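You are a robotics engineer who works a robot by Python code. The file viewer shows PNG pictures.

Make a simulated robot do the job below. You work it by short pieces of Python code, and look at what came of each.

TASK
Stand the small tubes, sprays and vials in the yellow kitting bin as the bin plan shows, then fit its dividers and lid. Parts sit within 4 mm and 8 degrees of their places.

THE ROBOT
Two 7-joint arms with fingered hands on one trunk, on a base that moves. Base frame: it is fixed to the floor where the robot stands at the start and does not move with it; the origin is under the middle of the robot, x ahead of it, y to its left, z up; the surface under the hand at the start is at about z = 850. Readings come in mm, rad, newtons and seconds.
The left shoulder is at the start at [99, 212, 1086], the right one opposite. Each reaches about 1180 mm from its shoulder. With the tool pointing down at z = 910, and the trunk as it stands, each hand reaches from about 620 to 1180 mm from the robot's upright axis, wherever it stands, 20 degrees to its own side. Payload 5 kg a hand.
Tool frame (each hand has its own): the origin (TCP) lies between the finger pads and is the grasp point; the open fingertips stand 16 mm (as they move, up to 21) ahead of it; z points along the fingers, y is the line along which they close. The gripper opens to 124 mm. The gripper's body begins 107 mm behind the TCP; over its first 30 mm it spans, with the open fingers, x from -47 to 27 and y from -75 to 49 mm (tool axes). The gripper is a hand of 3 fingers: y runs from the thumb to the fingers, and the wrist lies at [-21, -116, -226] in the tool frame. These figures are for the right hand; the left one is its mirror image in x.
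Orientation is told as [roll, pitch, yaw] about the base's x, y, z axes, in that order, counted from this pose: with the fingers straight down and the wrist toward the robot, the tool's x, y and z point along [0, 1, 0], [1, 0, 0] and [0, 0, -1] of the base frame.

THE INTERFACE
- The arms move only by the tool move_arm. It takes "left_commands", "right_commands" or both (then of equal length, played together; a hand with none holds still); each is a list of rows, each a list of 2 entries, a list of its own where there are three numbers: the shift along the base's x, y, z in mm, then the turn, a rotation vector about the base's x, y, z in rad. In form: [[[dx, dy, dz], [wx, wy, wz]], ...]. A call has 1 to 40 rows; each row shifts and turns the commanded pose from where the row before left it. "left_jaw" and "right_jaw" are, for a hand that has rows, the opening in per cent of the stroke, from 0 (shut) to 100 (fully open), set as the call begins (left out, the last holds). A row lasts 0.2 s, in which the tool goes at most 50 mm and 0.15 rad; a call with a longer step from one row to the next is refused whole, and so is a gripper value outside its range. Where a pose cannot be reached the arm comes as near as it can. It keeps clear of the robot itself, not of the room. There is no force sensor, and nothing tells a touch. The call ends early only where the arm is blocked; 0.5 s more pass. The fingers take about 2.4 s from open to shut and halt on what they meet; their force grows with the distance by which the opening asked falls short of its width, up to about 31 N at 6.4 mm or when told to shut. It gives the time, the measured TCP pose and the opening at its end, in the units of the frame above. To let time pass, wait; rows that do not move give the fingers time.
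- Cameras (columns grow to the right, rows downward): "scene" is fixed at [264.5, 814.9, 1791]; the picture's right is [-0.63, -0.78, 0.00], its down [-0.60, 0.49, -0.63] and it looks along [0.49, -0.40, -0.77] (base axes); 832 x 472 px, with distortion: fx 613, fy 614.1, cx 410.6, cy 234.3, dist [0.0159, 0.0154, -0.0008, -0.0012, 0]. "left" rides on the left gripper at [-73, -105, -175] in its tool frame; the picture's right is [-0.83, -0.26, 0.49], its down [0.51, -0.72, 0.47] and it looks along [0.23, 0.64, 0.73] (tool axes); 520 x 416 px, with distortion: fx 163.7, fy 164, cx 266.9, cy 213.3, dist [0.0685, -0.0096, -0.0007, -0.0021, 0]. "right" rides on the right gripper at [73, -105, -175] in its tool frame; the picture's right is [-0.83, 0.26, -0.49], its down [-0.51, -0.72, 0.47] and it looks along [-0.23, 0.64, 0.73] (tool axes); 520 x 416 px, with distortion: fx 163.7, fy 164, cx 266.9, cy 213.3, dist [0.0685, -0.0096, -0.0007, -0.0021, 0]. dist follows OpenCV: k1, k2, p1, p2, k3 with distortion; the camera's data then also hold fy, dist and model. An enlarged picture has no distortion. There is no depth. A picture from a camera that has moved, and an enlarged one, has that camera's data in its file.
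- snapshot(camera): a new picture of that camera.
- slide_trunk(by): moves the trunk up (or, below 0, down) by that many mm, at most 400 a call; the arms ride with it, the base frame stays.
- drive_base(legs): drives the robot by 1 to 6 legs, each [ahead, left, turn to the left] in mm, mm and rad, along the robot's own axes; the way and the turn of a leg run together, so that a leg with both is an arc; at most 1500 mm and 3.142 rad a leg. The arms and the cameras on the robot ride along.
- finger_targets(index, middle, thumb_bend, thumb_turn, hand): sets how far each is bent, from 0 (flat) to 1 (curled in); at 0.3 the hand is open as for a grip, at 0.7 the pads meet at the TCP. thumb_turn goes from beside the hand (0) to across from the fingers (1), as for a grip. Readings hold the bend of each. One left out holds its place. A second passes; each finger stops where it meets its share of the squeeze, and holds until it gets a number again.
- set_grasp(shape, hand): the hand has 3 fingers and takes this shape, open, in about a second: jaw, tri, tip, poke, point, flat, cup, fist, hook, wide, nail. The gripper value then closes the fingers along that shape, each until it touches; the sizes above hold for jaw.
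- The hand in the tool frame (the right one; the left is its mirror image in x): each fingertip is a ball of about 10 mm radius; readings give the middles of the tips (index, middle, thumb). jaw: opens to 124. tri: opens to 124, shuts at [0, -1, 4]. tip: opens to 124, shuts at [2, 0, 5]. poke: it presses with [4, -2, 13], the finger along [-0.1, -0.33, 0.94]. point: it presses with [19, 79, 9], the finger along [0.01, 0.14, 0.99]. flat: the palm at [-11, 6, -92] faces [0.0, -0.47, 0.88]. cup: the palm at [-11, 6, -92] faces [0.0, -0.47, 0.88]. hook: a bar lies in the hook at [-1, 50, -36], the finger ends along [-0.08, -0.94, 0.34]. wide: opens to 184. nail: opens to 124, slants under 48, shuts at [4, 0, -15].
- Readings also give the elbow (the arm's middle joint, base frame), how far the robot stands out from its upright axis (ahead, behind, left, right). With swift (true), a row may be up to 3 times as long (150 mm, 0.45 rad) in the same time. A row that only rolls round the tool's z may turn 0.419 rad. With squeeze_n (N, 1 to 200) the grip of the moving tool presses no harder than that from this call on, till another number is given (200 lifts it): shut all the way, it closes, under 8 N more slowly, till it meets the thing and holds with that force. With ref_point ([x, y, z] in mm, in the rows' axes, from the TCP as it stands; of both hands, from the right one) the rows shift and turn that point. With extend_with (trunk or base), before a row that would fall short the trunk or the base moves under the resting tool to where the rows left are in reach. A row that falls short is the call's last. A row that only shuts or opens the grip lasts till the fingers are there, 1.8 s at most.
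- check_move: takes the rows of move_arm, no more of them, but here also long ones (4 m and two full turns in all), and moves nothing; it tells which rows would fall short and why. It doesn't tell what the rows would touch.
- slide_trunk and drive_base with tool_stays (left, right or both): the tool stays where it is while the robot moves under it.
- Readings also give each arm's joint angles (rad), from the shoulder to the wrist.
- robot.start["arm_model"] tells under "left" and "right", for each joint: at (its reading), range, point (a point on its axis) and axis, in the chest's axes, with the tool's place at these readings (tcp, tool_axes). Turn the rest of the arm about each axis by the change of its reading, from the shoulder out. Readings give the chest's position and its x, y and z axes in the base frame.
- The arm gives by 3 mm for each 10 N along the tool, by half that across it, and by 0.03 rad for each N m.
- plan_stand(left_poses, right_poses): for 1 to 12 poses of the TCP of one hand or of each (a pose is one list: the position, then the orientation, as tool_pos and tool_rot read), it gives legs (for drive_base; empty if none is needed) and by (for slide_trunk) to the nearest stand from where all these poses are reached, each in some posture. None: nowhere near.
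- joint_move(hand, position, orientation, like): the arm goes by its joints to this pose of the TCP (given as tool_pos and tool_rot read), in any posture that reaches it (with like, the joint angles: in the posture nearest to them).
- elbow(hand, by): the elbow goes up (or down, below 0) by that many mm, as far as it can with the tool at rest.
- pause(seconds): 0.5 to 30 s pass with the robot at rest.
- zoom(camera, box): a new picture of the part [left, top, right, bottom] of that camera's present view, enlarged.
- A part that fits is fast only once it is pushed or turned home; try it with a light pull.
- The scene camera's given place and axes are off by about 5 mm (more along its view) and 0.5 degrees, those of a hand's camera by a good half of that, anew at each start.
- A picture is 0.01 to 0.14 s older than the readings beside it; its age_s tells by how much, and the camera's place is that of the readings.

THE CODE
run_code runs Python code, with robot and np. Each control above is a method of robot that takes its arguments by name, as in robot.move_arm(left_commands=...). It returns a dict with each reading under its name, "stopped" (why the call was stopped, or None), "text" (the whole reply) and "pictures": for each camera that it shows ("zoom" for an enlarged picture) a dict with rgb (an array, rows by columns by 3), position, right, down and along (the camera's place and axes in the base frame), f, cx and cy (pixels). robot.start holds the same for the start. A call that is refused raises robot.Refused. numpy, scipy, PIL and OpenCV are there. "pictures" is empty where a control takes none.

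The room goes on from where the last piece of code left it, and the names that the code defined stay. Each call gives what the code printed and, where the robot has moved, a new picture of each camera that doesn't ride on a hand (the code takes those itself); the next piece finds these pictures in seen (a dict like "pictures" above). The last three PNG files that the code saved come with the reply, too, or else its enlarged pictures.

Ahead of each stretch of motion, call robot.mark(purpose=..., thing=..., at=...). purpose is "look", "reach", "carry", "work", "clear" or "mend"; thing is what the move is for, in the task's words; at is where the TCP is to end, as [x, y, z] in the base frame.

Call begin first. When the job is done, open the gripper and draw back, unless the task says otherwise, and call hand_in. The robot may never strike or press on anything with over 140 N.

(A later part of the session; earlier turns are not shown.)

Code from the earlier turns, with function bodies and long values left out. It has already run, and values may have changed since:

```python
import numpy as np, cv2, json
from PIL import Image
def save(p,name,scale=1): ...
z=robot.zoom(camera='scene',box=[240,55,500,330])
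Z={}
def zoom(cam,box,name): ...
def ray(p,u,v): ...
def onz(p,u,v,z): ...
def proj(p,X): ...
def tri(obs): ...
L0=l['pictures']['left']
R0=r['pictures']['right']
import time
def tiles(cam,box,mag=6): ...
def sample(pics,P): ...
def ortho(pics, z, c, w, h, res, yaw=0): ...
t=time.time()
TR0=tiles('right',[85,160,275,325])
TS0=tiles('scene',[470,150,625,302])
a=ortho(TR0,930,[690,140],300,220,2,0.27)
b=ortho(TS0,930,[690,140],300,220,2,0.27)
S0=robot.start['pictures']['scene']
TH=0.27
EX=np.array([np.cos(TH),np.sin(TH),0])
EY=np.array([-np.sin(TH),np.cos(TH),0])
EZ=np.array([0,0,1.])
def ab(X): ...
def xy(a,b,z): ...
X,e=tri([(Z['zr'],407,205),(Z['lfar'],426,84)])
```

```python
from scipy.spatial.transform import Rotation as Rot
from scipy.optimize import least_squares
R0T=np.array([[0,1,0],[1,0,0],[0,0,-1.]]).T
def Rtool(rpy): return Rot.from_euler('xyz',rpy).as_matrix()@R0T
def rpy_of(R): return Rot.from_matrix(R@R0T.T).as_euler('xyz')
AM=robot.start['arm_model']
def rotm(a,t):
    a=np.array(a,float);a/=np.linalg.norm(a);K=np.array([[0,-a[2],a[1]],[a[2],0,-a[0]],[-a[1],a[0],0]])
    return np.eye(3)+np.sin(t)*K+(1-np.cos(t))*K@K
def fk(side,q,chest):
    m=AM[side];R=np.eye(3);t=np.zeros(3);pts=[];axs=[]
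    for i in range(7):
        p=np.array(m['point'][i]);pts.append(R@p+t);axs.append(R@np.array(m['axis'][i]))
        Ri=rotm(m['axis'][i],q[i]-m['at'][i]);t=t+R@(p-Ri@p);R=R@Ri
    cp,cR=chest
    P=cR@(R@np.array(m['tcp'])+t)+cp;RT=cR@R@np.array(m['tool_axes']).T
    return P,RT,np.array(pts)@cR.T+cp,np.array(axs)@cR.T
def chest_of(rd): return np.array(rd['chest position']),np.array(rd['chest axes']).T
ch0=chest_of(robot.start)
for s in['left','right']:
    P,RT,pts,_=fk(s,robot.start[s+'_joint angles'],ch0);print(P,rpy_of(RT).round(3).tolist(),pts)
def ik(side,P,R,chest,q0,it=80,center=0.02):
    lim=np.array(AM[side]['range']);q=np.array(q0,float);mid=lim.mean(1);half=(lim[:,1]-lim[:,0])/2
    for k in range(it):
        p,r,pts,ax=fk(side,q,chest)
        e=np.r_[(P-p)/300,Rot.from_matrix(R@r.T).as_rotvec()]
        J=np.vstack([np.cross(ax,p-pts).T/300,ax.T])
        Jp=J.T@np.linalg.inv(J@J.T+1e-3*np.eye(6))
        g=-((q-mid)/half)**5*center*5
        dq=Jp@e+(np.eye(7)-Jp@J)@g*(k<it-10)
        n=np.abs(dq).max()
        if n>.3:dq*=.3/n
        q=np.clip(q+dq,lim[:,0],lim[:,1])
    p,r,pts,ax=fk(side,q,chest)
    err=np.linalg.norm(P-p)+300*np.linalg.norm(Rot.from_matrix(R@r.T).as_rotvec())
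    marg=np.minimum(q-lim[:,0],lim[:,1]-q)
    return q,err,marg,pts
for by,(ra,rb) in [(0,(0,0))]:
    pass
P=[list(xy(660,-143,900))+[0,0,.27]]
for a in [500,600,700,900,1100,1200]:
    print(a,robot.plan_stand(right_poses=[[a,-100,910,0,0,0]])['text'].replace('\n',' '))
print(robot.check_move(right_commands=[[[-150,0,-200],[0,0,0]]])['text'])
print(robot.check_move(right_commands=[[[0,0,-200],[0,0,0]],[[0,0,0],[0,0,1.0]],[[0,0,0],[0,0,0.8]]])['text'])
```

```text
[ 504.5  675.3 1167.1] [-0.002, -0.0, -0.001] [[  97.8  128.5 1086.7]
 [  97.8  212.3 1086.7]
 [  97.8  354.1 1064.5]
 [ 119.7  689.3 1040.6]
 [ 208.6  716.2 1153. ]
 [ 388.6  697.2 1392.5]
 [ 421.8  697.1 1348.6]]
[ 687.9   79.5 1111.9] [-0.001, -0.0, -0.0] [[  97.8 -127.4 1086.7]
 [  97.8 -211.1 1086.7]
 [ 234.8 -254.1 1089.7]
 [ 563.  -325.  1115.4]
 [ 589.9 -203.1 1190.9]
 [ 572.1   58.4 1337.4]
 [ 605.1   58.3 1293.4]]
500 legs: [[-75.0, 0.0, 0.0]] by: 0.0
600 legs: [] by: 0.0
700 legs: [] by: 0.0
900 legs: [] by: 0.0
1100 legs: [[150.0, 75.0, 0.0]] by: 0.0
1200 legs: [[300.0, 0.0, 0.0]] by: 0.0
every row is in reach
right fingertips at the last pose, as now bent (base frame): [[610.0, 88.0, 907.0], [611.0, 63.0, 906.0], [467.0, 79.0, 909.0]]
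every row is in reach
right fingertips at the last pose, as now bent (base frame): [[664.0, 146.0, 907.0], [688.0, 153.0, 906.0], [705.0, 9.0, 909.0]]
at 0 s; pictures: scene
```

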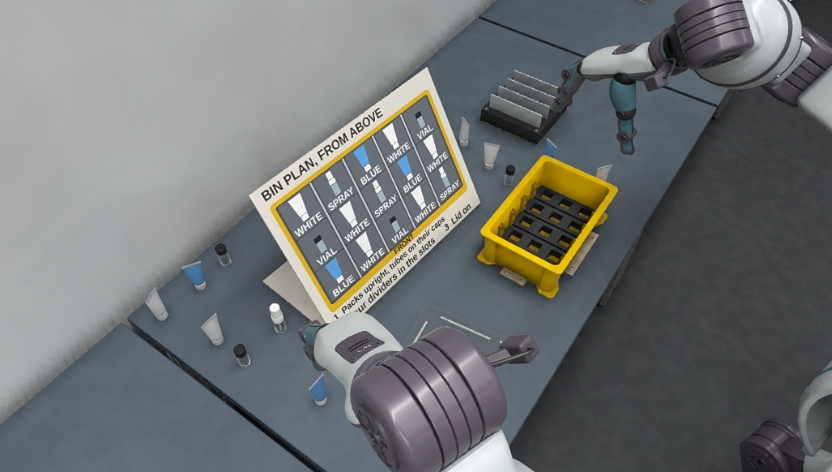

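```python
def chest_at(a,b,head,dz,pitch=0.631,fwd=80):
    Rz=Rot.from_euler('z',head).as_matrix()
    return xy(a,b,0)+Rz@np.array([fwd,0,1098.5+dz]),Rz@Rot.from_euler('y',pitch).as_matrix()
QS={'left':np.array([1.3,0.8,0.9,1.5,0.3,-1.2,0.0]),'right':np.array([1.3,0.8,-0.9,1.5,0.3,-1.2,0.])}
def feas(side,P,rpy,chest):
    best=None
    for q0 in [robot.start[side+'_joint angles'],QS[side]]:
        q,err,marg,pts=ik(side,P,Rtool(rpy),chest,q0,it=50)
        if err<2 and (best is None or marg.min()>best[0]): best=(marg.min(),q,pts)
    return best
t=time.time()
for dz in [100,200,280]:
    ch=chest_at(200,150,TH,dz)
    print('dz',dz)
    for side,(a,b) in [('left',(1170,499)),('left',(1166,351)),('left',(620,490)),('left',(660,-143)),('left',(744,33)),('right',(660,33)),('right',(744,-143)),('right',(1050,-135)),('right',(900,-400)),('right',(660,-260))]:
        s=''
        for yw in np.radians([-120,-90,-60,-30,0,30,60,90,120]):
            f=feas(side,xy(a,b,960),[0,0,TH+yw],ch)
            s+='   ---   ' if f is None else ' %.2f/%d'%(f[0],f[2][3][2])
        print(side[0],a,b,s)
print(time.time()-t)
```

```text
dz 100
l 1170 499    ---      ---    0.43/1060 0.51/995 0.46/953 0.34/935 0.27/956 0.20/1021 0.07/1133
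l 1166 351    ---    0.31/1105 0.48/1028 0.51/974 0.40/941 0.26/929 0.18/956 0.09/1024 0.00/1146
l 620 490  0.25/1143 0.16/1035 0.04/982   ---      ---      ---      ---      ---      ---   
l 660 -143  0.44/1000 0.47/974 0.36/971 0.01/945   ---      ---      ---      ---      ---   
l 744 33  0.49/999 0.40/960 0.26/950 0.18/966   ---      ---      ---      ---      ---   
r 660 33    ---      ---      ---      ---      ---      ---      ---    0.07/1065 0.21/1057
r 744 -143    ---    0.00/1266 0.02/1207   ---      ---    0.09/1173 0.24/1157 0.38/1112 0.40/1099
r 1050 -135  0.05/1268 0.09/1235 0.19/1172 0.43/1123 0.70/1096 0.83/1084 0.71/1078 0.45/1093 0.19/1132
r 900 -400  0.16/942 0.06/1166 0.33/1146 0.56/1157 0.65/1168 0.81/1155 0.66/1120 0.31/1113 0.07/1145
r 660 -260  0.00/844   ---      ---      ---      ---    0.08/1308 0.23/1267 0.35/1242 0.43/1181
dz 200
l 1170 499    ---      ---    0.50/1110 0.60/1041 0.57/1000 0.48/987 0.38/1010 0.28/1075 0.17/1200
l 1166 351    ---    0.37/1158 0.54/1074 0.59/1018 0.53/987 0.40/982 0.28/1011 0.16/1079 0.12/1232
l 620 490  0.27/1176 0.19/1096 0.07/1029   ---      ---      ---      ---      ---      ---   
l 660 -143  0.45/1009 0.45/956 0.29/907 0.08/862   ---      ---      ---      ---      ---   
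l 744 33  0.49/1023 0.42/967 0.29/921 0.12/863 0.04/841   ---      ---      ---      ---   
r 660 33    ---      ---    0.00/851   ---      ---      ---      ---    0.11/1142 0.24/1125
r 744 -143    ---    0.02/1284 0.05/1226 0.00/1200 0.02/1228 0.12/1253 0.26/1240 0.41/1197 0.51/1168
r 1050 -135  0.08/1286 0.11/1249 0.25/1202 0.52/1169 0.79/1155 0.90/1151 0.84/1141 0.54/1149 0.26/1182
r 900 -400  0.15/974 0.16/1223 0.46/1218 0.59/1239 0.67/1253 0.83/1240 0.81/1200 0.43/1180 0.17/1201
r 660 -260  0.00/886   ---      ---      ---      ---    0.11/1405 0.26/1359 0.38/1321 0.45/1261
dz 280
l 1170 499    ---      ---    0.57/1164 0.68/1090 0.67/1049 0.54/1040 0.41/1065 0.30/1131   ---   
l 1166 351    ---    0.37/1224 0.61/1121 0.65/1064 0.56/1035 0.43/1034 0.29/1065 0.18/1136   ---   
l 620 490  0.33/1212 0.26/1133 0.14/1058 0.01/1040   ---      ---      ---      ---      ---   
l 660 -143  0.51/1091 0.55/1063 0.32/924 0.18/913 0.04/929   ---      ---      ---      ---   
l 744 33  0.64/1098 0.48/1065 0.35/1046 0.29/1041 0.22/901 0.07/922   ---      ---      ---   
r 660 33    ---      ---    0.08/919   ---      ---      ---    0.04/1210 0.17/1202 0.30/1182
r 744 -143    ---    0.07/920 0.08/1242 0.07/1243 0.09/1280 0.19/1305 0.32/1296 0.46/1258 0.57/1226
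r 1050 -135  0.07/1289 0.13/1257 0.31/1227 0.60/1208 0.84/1204 0.95/1206 0.94/1194 0.61/1197 0.32/1225
r 900 -400  0.12/1004 0.25/1266 0.56/1272 0.64/1295 0.73/1310 0.89/1297 0.91/1256 0.51/1232 0.24/1246
r 660 -260  0.02/935 0.04/1281 0.01/1309   ---    0.06/1422 0.18/1443 0.32/1413 0.43/1370 0.51/1313
7.9710752964019775
at 0 s; pictures: none, as the robot has not moved
```

```python
def crimp(p,e1,e2,z=921):
    A=ab(onz(p,*e1,z));B=ab(onz(p,*e2,z));d=B-A
    ang=np.degrees(np.arctan2(d[1],d[0]))+90; ang=(ang+90)%180-90
    return (A+B)/2,round(np.linalg.norm(d),1),round(ang)
for n,p,e1,e2 in [('Lblue far',Z['zl'],(262,100),(312,82)),('Lwhite far',Z['zl'],(168,193),(193,150)),('Lwhite mid',Z['zl'],(313,256),(352,218)),('Lblue near',Z['zl'],(597,420),(635,377)),
  ('Rw 973',Z['zp1'],(132,38),(177,93)),('Rw 890',Z['zp1'],(264,193),(358,214)),('Rblue',Z['zp1'],(641,169),(699,228)),('Rw front',Z['zb1'],(643,21),(731,0)),('Rw far',Z['rparts'],(177,67),(203,89))]:
    print(n,crimp(p,e1,e2))
zoom('scene',[185,225,324,304],'za');zoom('scene',[200,285,339,364],'zb');zoom('scene',[470,60,609,139],'zc')
```

```text
Lblue far (array([1158.1,  416.9,  921. ]), np.float64(33.5), -28)
Lwhite far (array([1164.8,  500.3,  921. ]), np.float64(33.8), 23)
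Lwhite mid (array([1048.7,  477.4,  921. ]), np.float64(33.2), 1)
Lblue near (array([833.2, 457. , 921. ]), np.float64(33.3), 0)
Rw 973 (array([ 971.3, -188.3,  921. ]), np.float64(33.4), 61)
Rw 890 (array([ 888. , -158.1,  921. ]), np.float64(33.5), -73)
Rblue (array([ 787.7, -233. ,  921. ]), np.float64(34.0), 63)
Rw front (array([ 669.1, -232.3,  921. ]), np.float64(33.1), -37)
Rw far (array([1041.4, -134.2,  921. ]), np.float64(32.4), -26)
za (474, 832, 3) {'f': 3683.1, 'cx': 1350.9, 'cy': 55.8}
zb (474, 832, 3) {'f': 3679.4, 'cx': 1260.4, 'cy': -303.2}
zc (474, 832, 3) {'f': 3674.7, 'cx': -356.2, 'cy': 1041.7}
at 0 s; pictures: za.png, zb.png, zc.png
```

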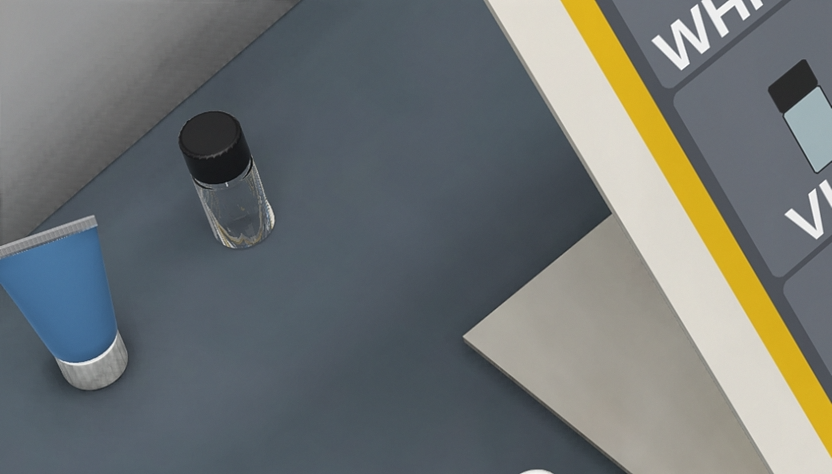

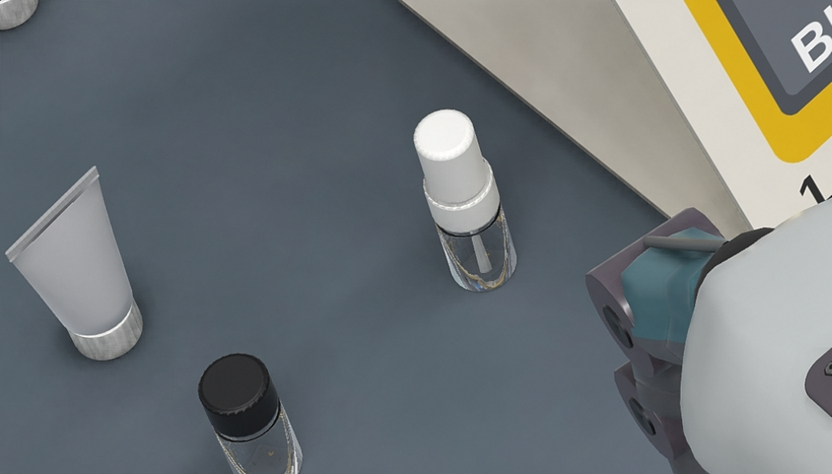

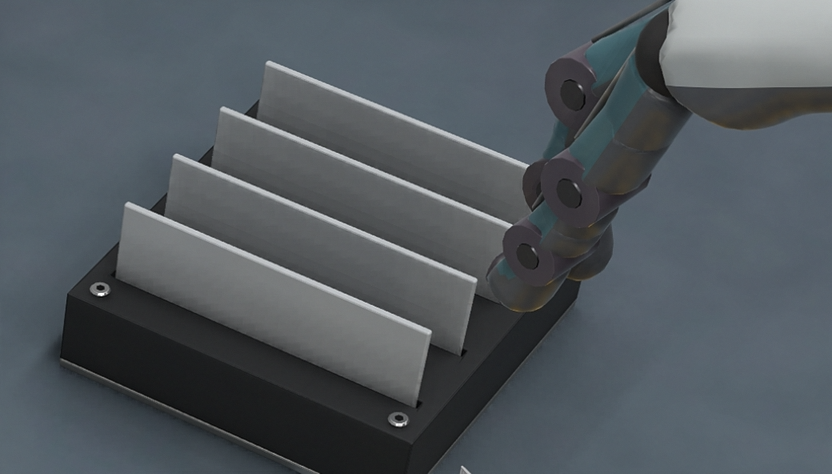

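```python
need=[('left',1163,351,-50),('left',1158,417,-28),('left',1165,500,23),('left',833,457,0),('left',614,490,-80),('left',710,312,8),('left',702,33,0),('left',660,-143,-45),('left',702,-55,0),('left',660,-55,-90),
('right',971,-188,61),('right',888,-158,107),('right',669,-232,-37),('right',669,-232,143),('right',1041,-134,-26),('right',910,-400,90),('right',660,33,45),('right',702,-143,0),('right',744,-143,45),('right',660,-11,90)]
print(' '*22,' '.join('%s%4d/%4d'%(n[0][0],n[1],n[3]) for n in need))
for dz in [150,250]:
  for a,b,h in [(40,150,0),(100,150,0),(40,250,0),(100,250,0),(60,300,-.2),(100,50,0.1),(120,350,-.2)]:
    ch=chest_at(a,b,TH+h,dz);s=''
    for side,pa,pb,yw in need:
        f=feas(side,xy(pa,pb,930),[0,0,TH+np.radians(yw)],ch)
        s+='     ---   ' if f is None else '  %.2f/%4d'%(f[0],f[2][3][2])
    print('%3d %3d %3d %4.1f      '%(dz,a,b,h),s)
```

```text
l1163/ -50 l1158/ -28 l1165/  23 l 833/   0 l 614/ -80 l 710/   8 l 702/   0 l 660/ -45 l 702/   0 l 660/ -90 r 971/  61 r 888/ 107 r 669/ -37 r 669/ 143 r1041/ -26 r 910/  90 r 660/  45 r 702/   0 r 744/  45 r 660/  90
150  40 150  0.0            ---        ---     0.12/1194  0.34/1365  0.48/1024  0.24/1354  0.05/ 833  0.37/ 921  0.06/ 859  0.54/ 957  0.72/1110  0.34/1127  0.23/1167  0.19/1159  0.68/1123  0.23/1176  0.27/1095  0.28/1143  0.56/1129  0.50/1090
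150 100 150  0.0         0.35/1146  0.65/1067  0.58/1036  0.42/1368  0.34/1034  0.13/1357  0.00/ 810  0.30/ 900  0.01/ 833  0.52/ 942  0.76/1102  0.40/1116  0.10/1185  0.22/1157  0.62/1122  0.30/1140  0.12/1099  0.14/1161  0.41/1150  0.35/1097
150  40 250  0.0            ---        ---     0.33/1146  0.27/ 869  0.38/1053  0.06/1326  0.06/ 864  0.22/ 963  0.09/ 906  0.42/ 974  0.64/1124  0.26/1142  0.32/1204  0.11/1172  0.76/1124     ---     0.30/1129  0.36/1182  0.67/1152  0.56/1111
150 100 250  0.0         0.42/1130  0.56/1055  0.49/1028  0.29/1360  0.23/1054  0.07/1327  0.01/ 837  0.21/ 940  0.02/ 874  0.43/ 957  0.68/1111  0.31/1130  0.19/1241  0.14/1172  0.70/1122  0.12/1194  0.15/1148  0.22/1217  0.52/1186  0.41/1130
150  60 300 -0.2         0.41/1130  0.69/1052  0.60/1025  0.40/1368  0.21/ 998  0.17/1347  0.03/ 843  0.30/ 940  0.05/ 881  0.53/ 954  0.51/1140  0.19/1158  0.42/1156  0.09/1187  0.81/1126     ---     0.38/1098  0.45/1134  0.78/1110  0.64/1090
150 100  50  0.1            ---     0.22/1171  0.54/1100  0.41/1370  0.52/1094  0.18/1365  0.00/ 804  0.30/ 889  0.01/ 818  0.50/ 945  0.84/1102  0.48/1106  0.01/1172  0.32/1146  0.53/1127  0.43/1127  0.10/1086  0.06/1144  0.30/1146  0.29/1089
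150 120 350 -0.2         0.65/1038  0.62/ 992  0.48/ 967  0.29/1366  0.05/1039  0.05/1329  0.00/ 842  0.21/ 950  0.00/ 886  0.44/ 952  0.57/1126  0.21/1148  0.36/1194  0.07/1188  0.79/1118     ---     0.28/1127  0.39/1173  0.71/1132  0.55/1106
250  40 150  0.0            ---        ---        ---     0.69/1074  0.54/1059  0.34/1051  0.26/ 897  0.33/ 946  0.23/ 919  0.54/ 983  0.82/1171  0.42/1184  0.30/1230  0.28/1217  0.80/1178     ---     0.34/1162  0.35/1210  0.62/1205  0.57/1162
250 100 150  0.0            ---     0.59/1140  0.55/1107  0.53/1086  0.41/1065  0.20/1050  0.23/ 880  0.31/ 921  0.20/ 899  0.51/ 960  0.87/1166  0.48/1175  0.17/1251  0.32/1220  0.73/1174  0.38/1200  0.20/1166  0.21/1228  0.47/1226  0.42/1173
250  40 250  0.0            ---        ---        ---     0.43/ 919  0.44/1087  0.26/ 877  0.22/ 923  0.20/ 990  0.15/ 959  0.38/1003  0.70/1186  0.33/1198  0.39/1274  0.21/1232  0.89/1182     ---     0.36/1203  0.43/1253  0.73/1228  0.62/1186
250 100 250  0.0            ---     0.52/1125  0.47/1097  0.50/1059  0.30/1080  0.23/1029  0.19/ 902  0.19/ 962  0.12/ 932  0.40/ 977  0.79/1174  0.39/1188  0.27/1309  0.25/1238  0.83/1180     ---     0.23/1221  0.30/1286  0.59/1260  0.47/1208
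250  60 300 -0.2            ---     0.65/1122  0.57/1095  0.49/1085  0.29/1077  0.23/ 866  0.22/ 909  0.27/ 974  0.18/ 943  0.48/ 983  0.27/1220  0.25/1218  0.49/1223  0.17/1235  0.83/1183     ---     0.44/1170  0.52/1204  0.84/1183  0.72/1158
250 100  50  0.1            ---        ---     0.34/1192  0.65/1084  0.58/1128  0.25/1062  0.25/ 873  0.38/ 904  0.24/ 885  0.57/1041  0.97/1170  0.57/1167  0.09/1228  0.42/1211  0.64/1176  0.53/1190  0.17/1144  0.14/1206  0.37/1220  0.36/1164
250 120 350 -0.2         0.61/1102  0.64/1053  0.53/1032  0.36/1072  0.13/1054  0.21/ 863  0.16/ 909  0.20/ 980  0.11/ 947  0.40/ 977  0.65/1188  0.28/1202  0.43/1265  0.16/1240  0.91/1175     ---     0.35/1203  0.45/1245  0.77/1208  0.62/1179
at 0 s; pictures: none, as the robot has not moved
```

```python
np.set_printoptions(precision=2,suppress=True,linewidth=200)
ch=chest_at(100,200,TH,200)
rng=np.random.default_rng(0)
def allsol(side,P,rpy,ch,n=40):
    lim=np.array(AM[side]['range']);S=[]
    for i in range(n):
        q,err,marg,pts=ik(side,P,Rtool(rpy),ch,rng.uniform(lim[:,0],lim[:,1]),it=60,center=0.0)
        if err<2:S.append((q,marg.min(),ab(pts[3])))
    return sorted(S,key=lambda s:(s[0][5]>0,s[2][2]))
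for side,P,yw in[('left',(702,33,930),0),('left',(660,-55,930),-90),('right',(660,-55,930),90)]:
    print(side,P,yw)
    for q,m,e in allsol(side,xy(*P),[0,0,TH+np.radians(yw)],ch,30): print(q,round(m,2),e.round())
```

```text
left (702, 33, 930) 0
[ 0.78 -0.4  -0.61  2.04 -0.6  -1.76  0.31] 0.0 [289. 206. 863.]
[ 1.71  0.23 -1.42  2.04  0.49 -1.84  1.55] 0.17 [ 617.  488. 1070.]
[ 2.45  0.09 -2.1   2.04  0.95 -1.3   2.14] 0.47 [ 665.  423. 1389.]
[ 1.01 -0.14 -0.79  2.04  2.84  1.92 -2.49] 0.03 [393. 321. 859.]
[ 1.49  0.18 -1.21  2.04 -2.86  1.93 -1.83] 0.0 [565. 462. 985.]
[ 1.52  0.19 -1.24  2.04 -2.83  1.92 -1.8 ] 0.03 [574. 467. 996.]
[ 1.55  0.2  -1.27  2.04 -2.81  1.91 -1.77] 0.06 [ 580.  471. 1005.]
[ 1.88  0.25 -1.57  2.04 -2.53  1.75 -1.44] 0.26 [ 644.  493. 1136.]
[ 2.2   0.2  -1.87  2.04 -2.33  1.53 -1.19] 0.48 [ 672.  472. 1275.]
[ 2.39  0.12 -2.04  2.04 -2.22  1.36 -1.04] 0.48 [ 669.  438. 1361.]
left (660, -55, 930) -90
[ 1.04 -0.25 -0.59  1.85  0.56 -1.85 -0.64] 0.15 [407. 273. 879.]
[ 0.95 -0.4  -0.48  1.85  0.38 -1.93 -0.81] 0.0 [365. 211. 885.]
[ 1.52  0.17 -1.12  1.85  1.06 -1.35 -0.18] 0.57 [575. 461. 997.]
[ 2.51  0.08 -2.19  1.85  1.68 -0.29  0.1 ] 0.38 [ 659.  421. 1412.]
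[ 2.67 -0.06 -2.37  1.85  2.43 -0.08 -0.49] 0.2 [ 632.  358. 1480.]
[ 2.71 -0.1  -2.42  1.85 -2.86 -0.06 -1.45] 0.0 [ 622.  339. 1495.]
[ 2.72 -0.11 -2.42  1.85 -2.71 -0.06 -1.6 ] 0.14 [ 620.  336. 1498.]
[ 0.95 -0.4  -0.47  1.85 -2.76  1.94  2.33] 0.0 [364. 210. 885.]
[ 0.95 -0.4  -0.47  1.85 -2.76  1.94  2.33] 0.0 [364. 210. 885.]
[ 1.58  0.2  -1.19  1.85 -2.04  1.28  3.  ] 0.0 [ 591.  473. 1022.]
right (660, -55, 930) 90
[ 0.88  0.48  0.06  2.08  1.31 -2.01 -0.93] 0.0 [ 336. -233.  885.]
[ 0.88  0.49  0.06  2.08  1.32 -2.   -0.93] 0.01 [ 335. -238.  887.]
[ 1.02  1.04 -0.43  2.08  1.64 -1.4  -0.87] 0.43 [ 324. -416. 1063.]
[ 1.04  1.06 -0.47  2.08  1.65 -1.37 -0.88] 0.43 [ 325. -421. 1072.]
[ 1.59  1.27 -1.16  2.08  1.83 -1.06 -0.93] 0.43 [ 347. -458. 1197.]
[-1.15  1.85  1.51  2.08  1.92 -0.94 -0.98] 0.0 [ 360. -461. 1249.]
[-1.15  1.85  1.51  2.08  1.92 -0.94 -0.98] 0.0 [ 360. -461. 1249.]
[-0.83  1.88  1.13  2.08  2.01 -0.85 -1.03] 0.32 [ 372. -458. 1291.]
[-0.32  2.07  0.48  2.08  2.34 -0.6  -1.28] 0.43 [ 414. -423. 1402.]
[-0.15  2.51  0.04  2.08 -2.86 -0.47 -2.22] 0.0 [ 493. -294. 1537.]
[ 1.67  1.28 -1.27  2.08 -1.29  1.04  2.2 ] 0.43 [ 350. -460. 1209.]
[ 1.83  1.29 -1.44  2.08 -1.26  0.99  2.18] 0.43 [ 355. -461. 1229.]
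[-0.51  1.96  0.74  2.08 -0.99  0.72  2.01] 0.43 [ 392. -445. 1348.]
[-0.44  1.99  0.65  2.08 -0.94  0.68  1.97] 0.43 [ 399. -439. 1366.]
[ 2.76  1.12 -2.57  2.08 -0.88  0.65  1.93] 0.0 [ 405. -433. 1381.]
[-0.32  2.07  0.48  2.08 -0.8   0.6   1.86] 0.43 [ 414. -423. 1402.]
[-0.31  2.08  0.46  2.08 -0.78  0.59  1.84] 0.43 [ 416. -421. 1407.]
[ 2.63 -0.4   2.4   2.08  1.54  1.48  0.07] 0.0 [ 616.  153. 1451.]
[ 2.63 -0.4   2.4   2.08  1.54  1.48  0.07] 0.0 [ 616.  153. 1451.]
[-0.17  2.33  0.17  2.08 -0.19  0.46  1.34] 0.23 [ 462. -353. 1494.]
[ 2.76 -0.25  2.57  2.08  1.43  1.27  0.09] 0.0 [ 610.   87. 1508.]
at 0 s; pictures: none, as the robot has not moved
```

```python
QS['left']=QS['right'].copy()
def show(rd,keys=None):
    for k,v in rd.items():
        if k in('pictures','text'):continue
        if keys is None or any(x in k for x in keys): print(k,v)
robot.mark(purpose='reach',thing='vial',at=[838,87,897])
rd=robot.slide_trunk(by=200);show(rd)
```

```text
stopped None
time_s 3.0
left_tool_pos [506.5, 675.8, 1366.5]
left_tool_rot [-0.002, 0.009, -0.001]
left_finger_gap 123.7
left_shape jaw
left_bend [0.3, 0.3, 0.3, 0.97]
left_fingertips [[-9.2, 71.1, 3.7], [16.2, 70.5, 4.9], [0.9, -72.1, 2.4]]
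left_joint angles [0.698, 1.456, 0.555, 1.696, 1.489, -1.791, 0.066]
left_elbow [100.2, 690.7, 1257.7]
right_tool_pos [690.3, 79.5, 1309.7]
right_tool_rot [0.002, 0.006, 0.001]
right_finger_gap 123.8
right_shape jaw
right_bend [0.3, 0.3, 0.3, 0.97]
right_fingertips [[8.7, 71.5, 3.9], [-17.0, 71.4, 5.3], [0.0, -71.6, 1.6]]
right_joint angles [1.943, 0.267, -0.974, 1.789, 0.96, -2.009, 1.182]
right_elbow [529.2, -307.2, 1291.1]
trunk travel left (down, up) [-475.0, 88.0]
robot x, y, heading [3.1, -3.4, -0.004]
stands out [786.0, 260.0, 787.0, 392.0]
chest position [43.1, 0.1, 1291.8]
chest axes [[0.9203, -0.0002, -0.3911], [0.0001, 1.0, -0.0002], [0.3911, 0.0002, 0.9203]]
at 3 s; pictures: scene
```

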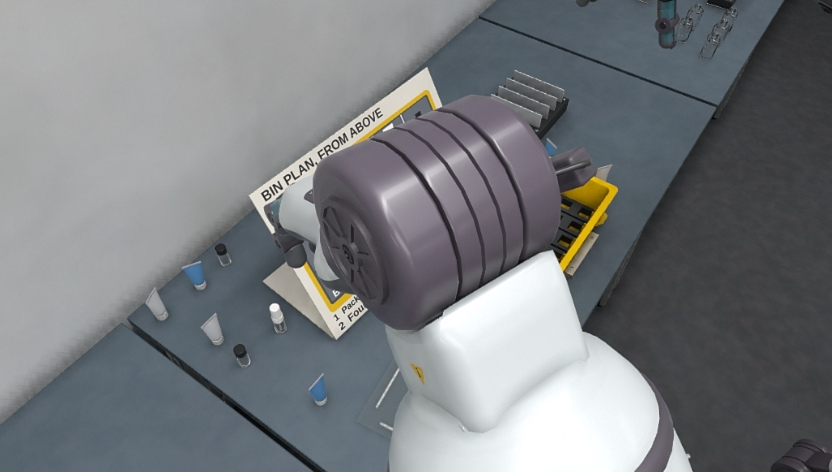

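```python
rd1=rd
R1=robot.snapshot(camera='right')['pictures']['right'];L1=robot.snapshot(camera='left')['pictures']['left']
save(R1,'r.png',2);save(L1,'l.png',2)
TR1=tiles('right',[140,160,300,300]);TL1=tiles('left',[250,150,480,330])
def feas(side,P,rpy,chest):
    best=None
    for q0 in [[1.3,0.8,-0.9,1.5,0.8,-1.2,0.],[1.9,0.3,-1.4,1.8,0.9,-1.5,1.2]]:
        q,err,marg,pts=ik(side,P,Rtool(rpy),chest,q0,it=40)
        if err<2 and (best is None or marg.min()>best[0]): best=(marg.min(),q,pts)
    return best
print(' '*18,' '.join('%s%4d/%4d'%(n[0][0],n[1],n[3]) for n in need))
for a,b,h in [(150,150,0),(190,150,0),(150,250,0),(120,300,-.2),(160,200,-.1),(140,350,-.3),(100,100,0)]:
    ch=chest_at(a,b,TH+h,193,0.402,40);s=''
    for side,pa,pb,yw in need:
        f=feas(side,xy(pa,pb,930),[0,0,TH+np.radians(yw)],ch)
        s+='     ---   ' if f is None else '  %.2f/%4d'%(f[0],f[2][3][2])
    print('%3d %3d %4.1f      '%(a,b,h),s)
```

```text
l1163/ -50 l1158/ -28 l1165/  23 l 833/   0 l 614/ -80 l 710/   8 l 702/   0 l 660/ -45 l 702/   0 l 660/ -90 r 971/  61 r 888/ 107 r 669/ -37 r 669/ 143 r1041/ -26 r 910/  90 r 660/  45 r 702/   0 r 744/  45 r 660/  90
150 150  0.0         0.45/1189  0.76/1182  0.87/1186  0.46/1206  0.34/1267  0.13/1179  0.33/1186  0.54/1143  0.32/1194  0.56/1149  0.94/1178  0.53/1177  0.10/1239  0.35/1218  0.72/1182  0.43/1192  0.12/1186  0.14/1226  0.40/1231  0.34/1201
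190 150  0.0         0.80/1173  0.99/1179  0.89/1184  0.36/1213  0.26/1282  0.04/1178  0.28/1192  0.49/1143  0.28/1201  0.47/1145  0.99/1186  0.58/1181  0.01/1250  0.38/1226  0.68/1184  0.48/1196  0.03/1187  0.05/1236  0.31/1242  0.25/1207
150 250  0.0         0.51/1186  0.82/1179  0.86/1184  0.42/1185  0.23/1238  0.18/1175  0.32/1194  0.33/1147  0.32/1193  0.56/1147  0.85/1182  0.44/1187  0.20/1278  0.26/1230  0.82/1188  0.24/1209  0.15/1226  0.23/1265  0.52/1252  0.40/1225
120 300 -0.2         0.61/1183  0.89/1184  0.84/1187  0.40/1201  0.18/1265  0.19/1183  0.31/1196  0.45/1153  0.32/1195  0.68/1150  0.62/1180  0.29/1190  0.40/1227  0.15/1217  0.91/1180     ---     0.35/1198  0.43/1217  0.76/1206  0.62/1186
160 200 -0.1         0.76/1176  0.97/1182  0.88/1186  0.36/1214  0.22/1285  0.07/1180  0.29/1195  0.53/1147  0.29/1201  0.56/1148  0.87/1171  0.47/1176  0.16/1235  0.28/1214  0.76/1179  0.33/1195  0.16/1188  0.20/1223  0.48/1223  0.39/1196
140 350 -0.3         0.86/1179  1.08/1186  0.77/1190  0.31/1207  0.07/1276  0.15/1188  0.27/1203  0.45/1157  0.29/1200  0.70/1150  0.33/1199  0.22/1199  0.48/1219  0.11/1221  0.87/1179     ---     0.40/1196  0.51/1211  0.84/1195  0.68/1180
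100 100  0.0            ---        ---     0.37/1178  0.62/1207  0.52/1259  0.24/1189  0.40/1175  0.57/1142  0.38/1182  0.61/1153  0.92/1171  0.51/1172  0.18/1212  0.35/1204  0.73/1180  0.42/1189  0.25/1170  0.23/1200  0.49/1210  0.46/1184
at 3 s; pictures: r.png, l.png
```

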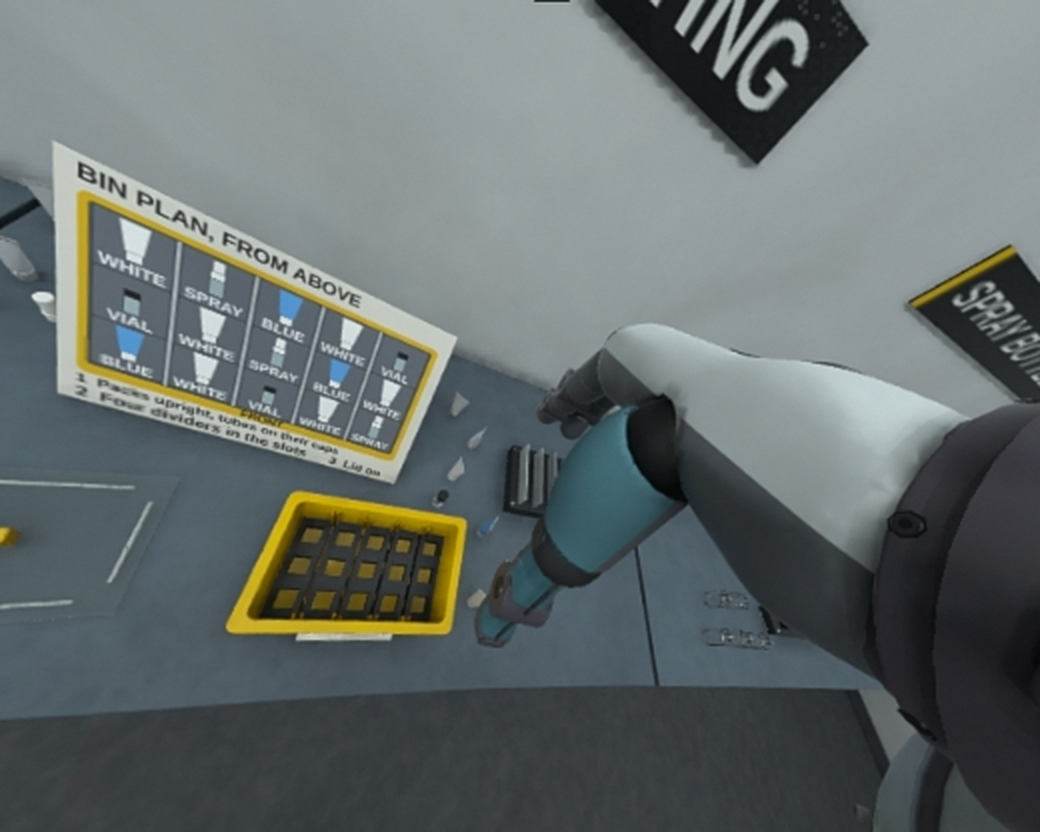

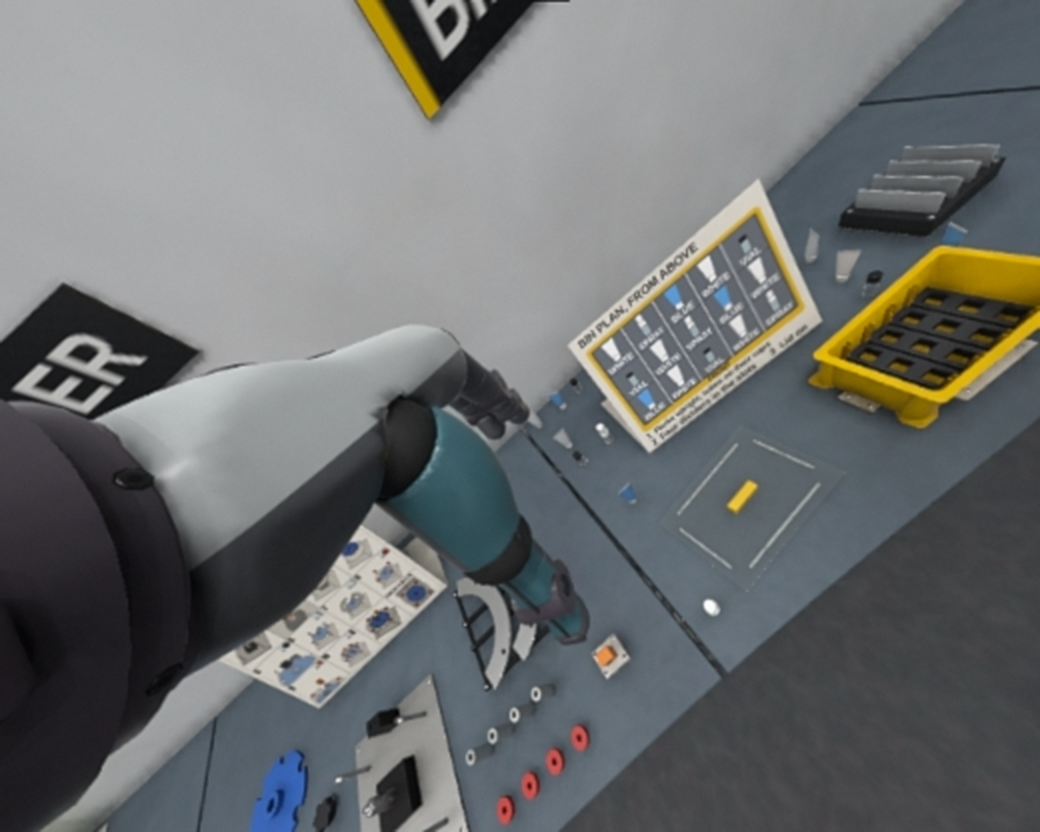

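```python
zoom('scene',[420,0,700,160],'za');zoom('right',[200,150,320,280],'zb');zoom('left',[255,150,345,230],'zc')
```

```text
za (474, 832, 3) {'f': 1822.9, 'cx': -27.0, 'cy': 692.9}
zb (417, 520, 3) {'f': 532.0, 'cx': 281.3, 'cy': 203.2}
zc (417, 520, 3) {'f': 863.4, 'cx': 87.8, 'cy': 329.3}
at 3 s; pictures: za.png, zb.png, zc.png
```

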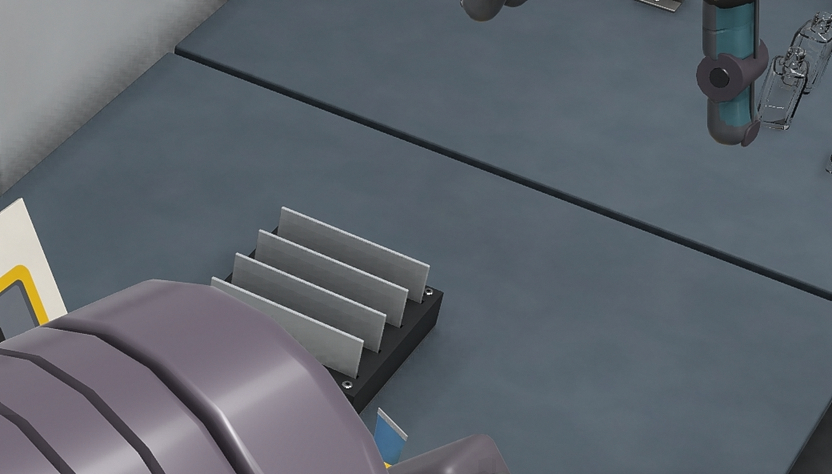

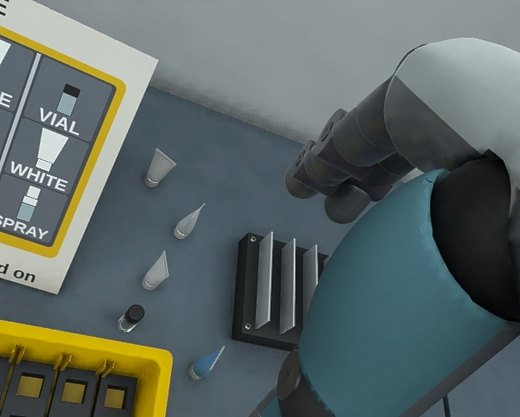

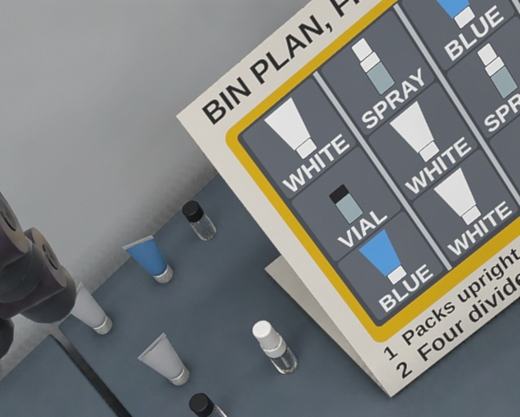

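```python
print(ab(onz(S0,745,450,100)))
def leg_to(rd,X,head):
    x,y,h=rd['robot x, y, heading'];d=np.array([X[0]-x,X[1]-y]);c,s=np.cos(h),np.sin(h)
    dl=np.array([c*d[0]+s*d[1],-s*d[0]+c*d[1]]);t=head-h
    V=np.eye(2) if abs(t)<1e-6 else np.array([[np.sin(t),-(1-np.cos(t))],[1-np.cos(t),np.sin(t)]])/t
    v=np.linalg.solve(V,dl);return [float(v[0]),float(v[1]),float(t)]
lg=leg_to(rd,xy(145,200,0),TH-0.1);print(lg)
rd=robot.drive_base(legs=[lg]);show(rd)
R2=robot.snapshot(camera='right')['pictures']['right'];L2=robot.snapshot(camera='left')['pictures']['left']
save(R2,'r.png',2);save(L2,'l.png',2);rd2=rd
```

```text
[  80.4  -320.45  100.  ]
[102.6116630193922, 227.40258364072795, 0.17400000000000002]
stopped None
time_s 5.8
left_tool_pos [463.1, 991.8, 1367.2]
left_tool_rot [0.001, 0.003, 0.174]
left_finger_gap 123.7
left_shape jaw
left_bend [0.3, 0.3, 0.3, 0.97]
left_fingertips [[-9.2, 71.1, 3.7], [16.2, 70.5, 4.9], [0.9, -72.1, 2.4]]
left_joint angles [0.698, 1.457, 0.553, 1.696, 1.489, -1.789, 0.066]
left_elbow [60.8, 935.6, 1259.0]
right_tool_pos [746.9, 436.6, 1312.1]
right_tool_rot [0.005, 0.001, 0.174]
right_finger_gap 123.8
right_shape jaw
right_bend [0.3, 0.3, 0.3, 0.97]
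right_fingertips [[8.7, 71.5, 3.9], [-17.0, 71.4, 5.3], [0.0, -71.6, 1.6]]
right_joint angles [1.944, 0.267, -0.974, 1.789, 0.96, -2.009, 1.182]
right_elbow [654.6, 28.9, 1290.6]
trunk travel left (down, up) [-475.0, 89.0]
robot x, y, heading [80.9, 242.3, 0.175]
stands out [785.0, 260.0, 785.0, 394.0]
chest position [123.0, 247.7, 1292.4]
chest axes [[0.9067, 0.1598, -0.3902], [-0.1731, 0.9849, 0.0012], [0.3845, 0.0664, 0.9207]]
at 6 s; pictures: scene, r.png, l.png
```

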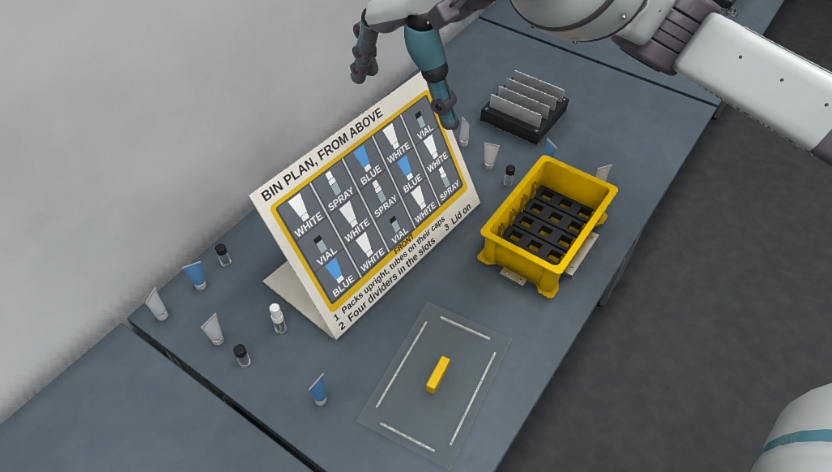

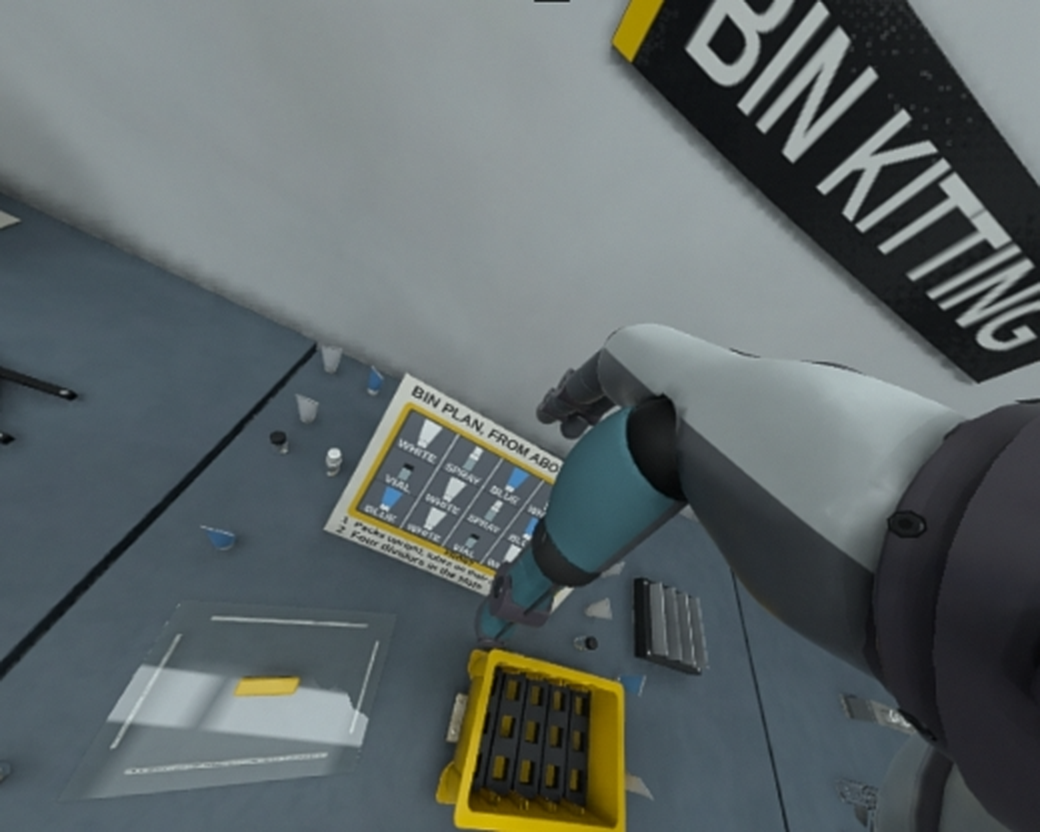

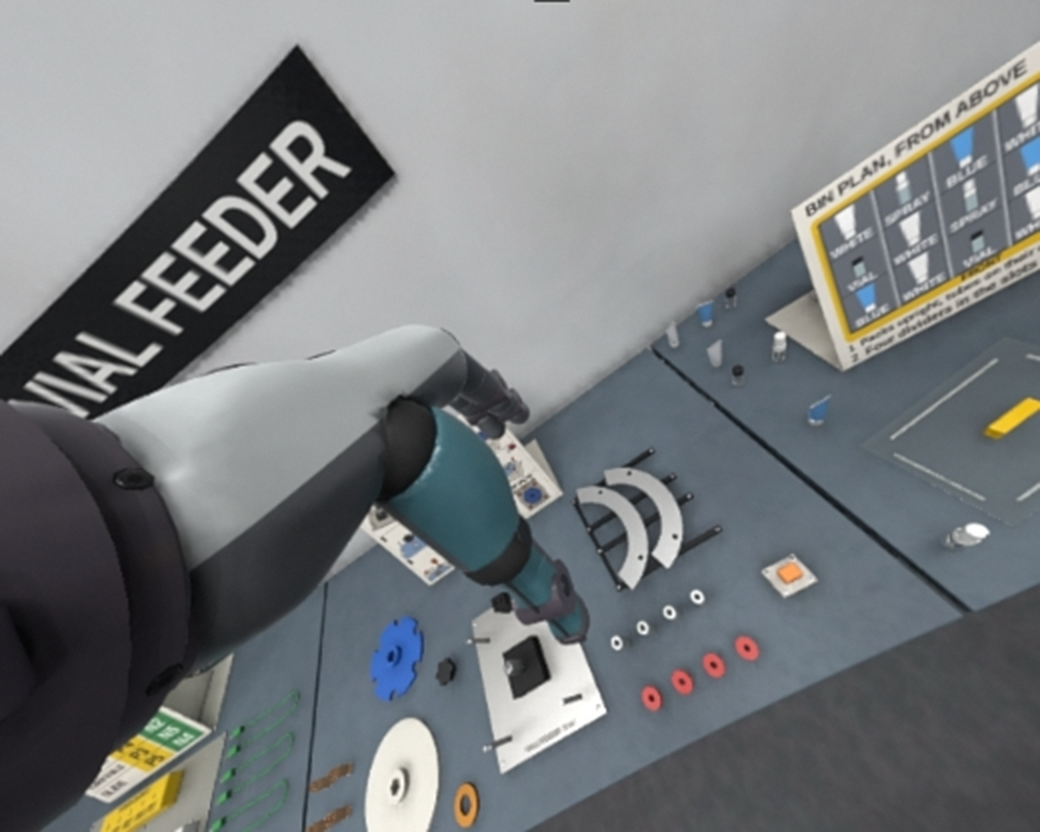

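```python
TS2=tiles('scene',[130,60,630,472])
TR2=tiles('right',[30,160,370,416]);TL2=tiles('left',[320,130,520,300])
zoom('scene',[300,0,560,148],'za')
robot.mark(purpose='reach',thing='vial',at=[838,87,897])
rd=robot.set_grasp(shape='tip',hand='right');show(rd,['right'])
zoom('scene',[300,0,560,148],'zb')
save(robot.snapshot(camera='right')['pictures']['right'],'r.png',2)
```

```text
za (474, 832, 3) {'f': 1963.9, 'cx': 353.6, 'cy': 747.8}
right_tool_pos [746.9, 439.5, 1310.6]
right_tool_rot [0.005, 0.001, 0.174]
right_finger_gap 116.1
right_shape tip
right_bend [0.31, 0.91, 0.3, 0.97]
right_fingertips [[-0.1, 71.3, 3.7], [-13.2, -3.4, -53.4], [0.0, -71.6, 1.6]]
right_joint angles [1.944, 0.267, -0.974, 1.789, 0.96, -2.009, 1.182]
right_elbow [656.7, 28.8, 1292.8]
zb (474, 832, 3) {'f': 1963.9, 'cx': 353.6, 'cy': 747.8}
at 7 s; pictures: scene, za.png, zb.png, r.png
```

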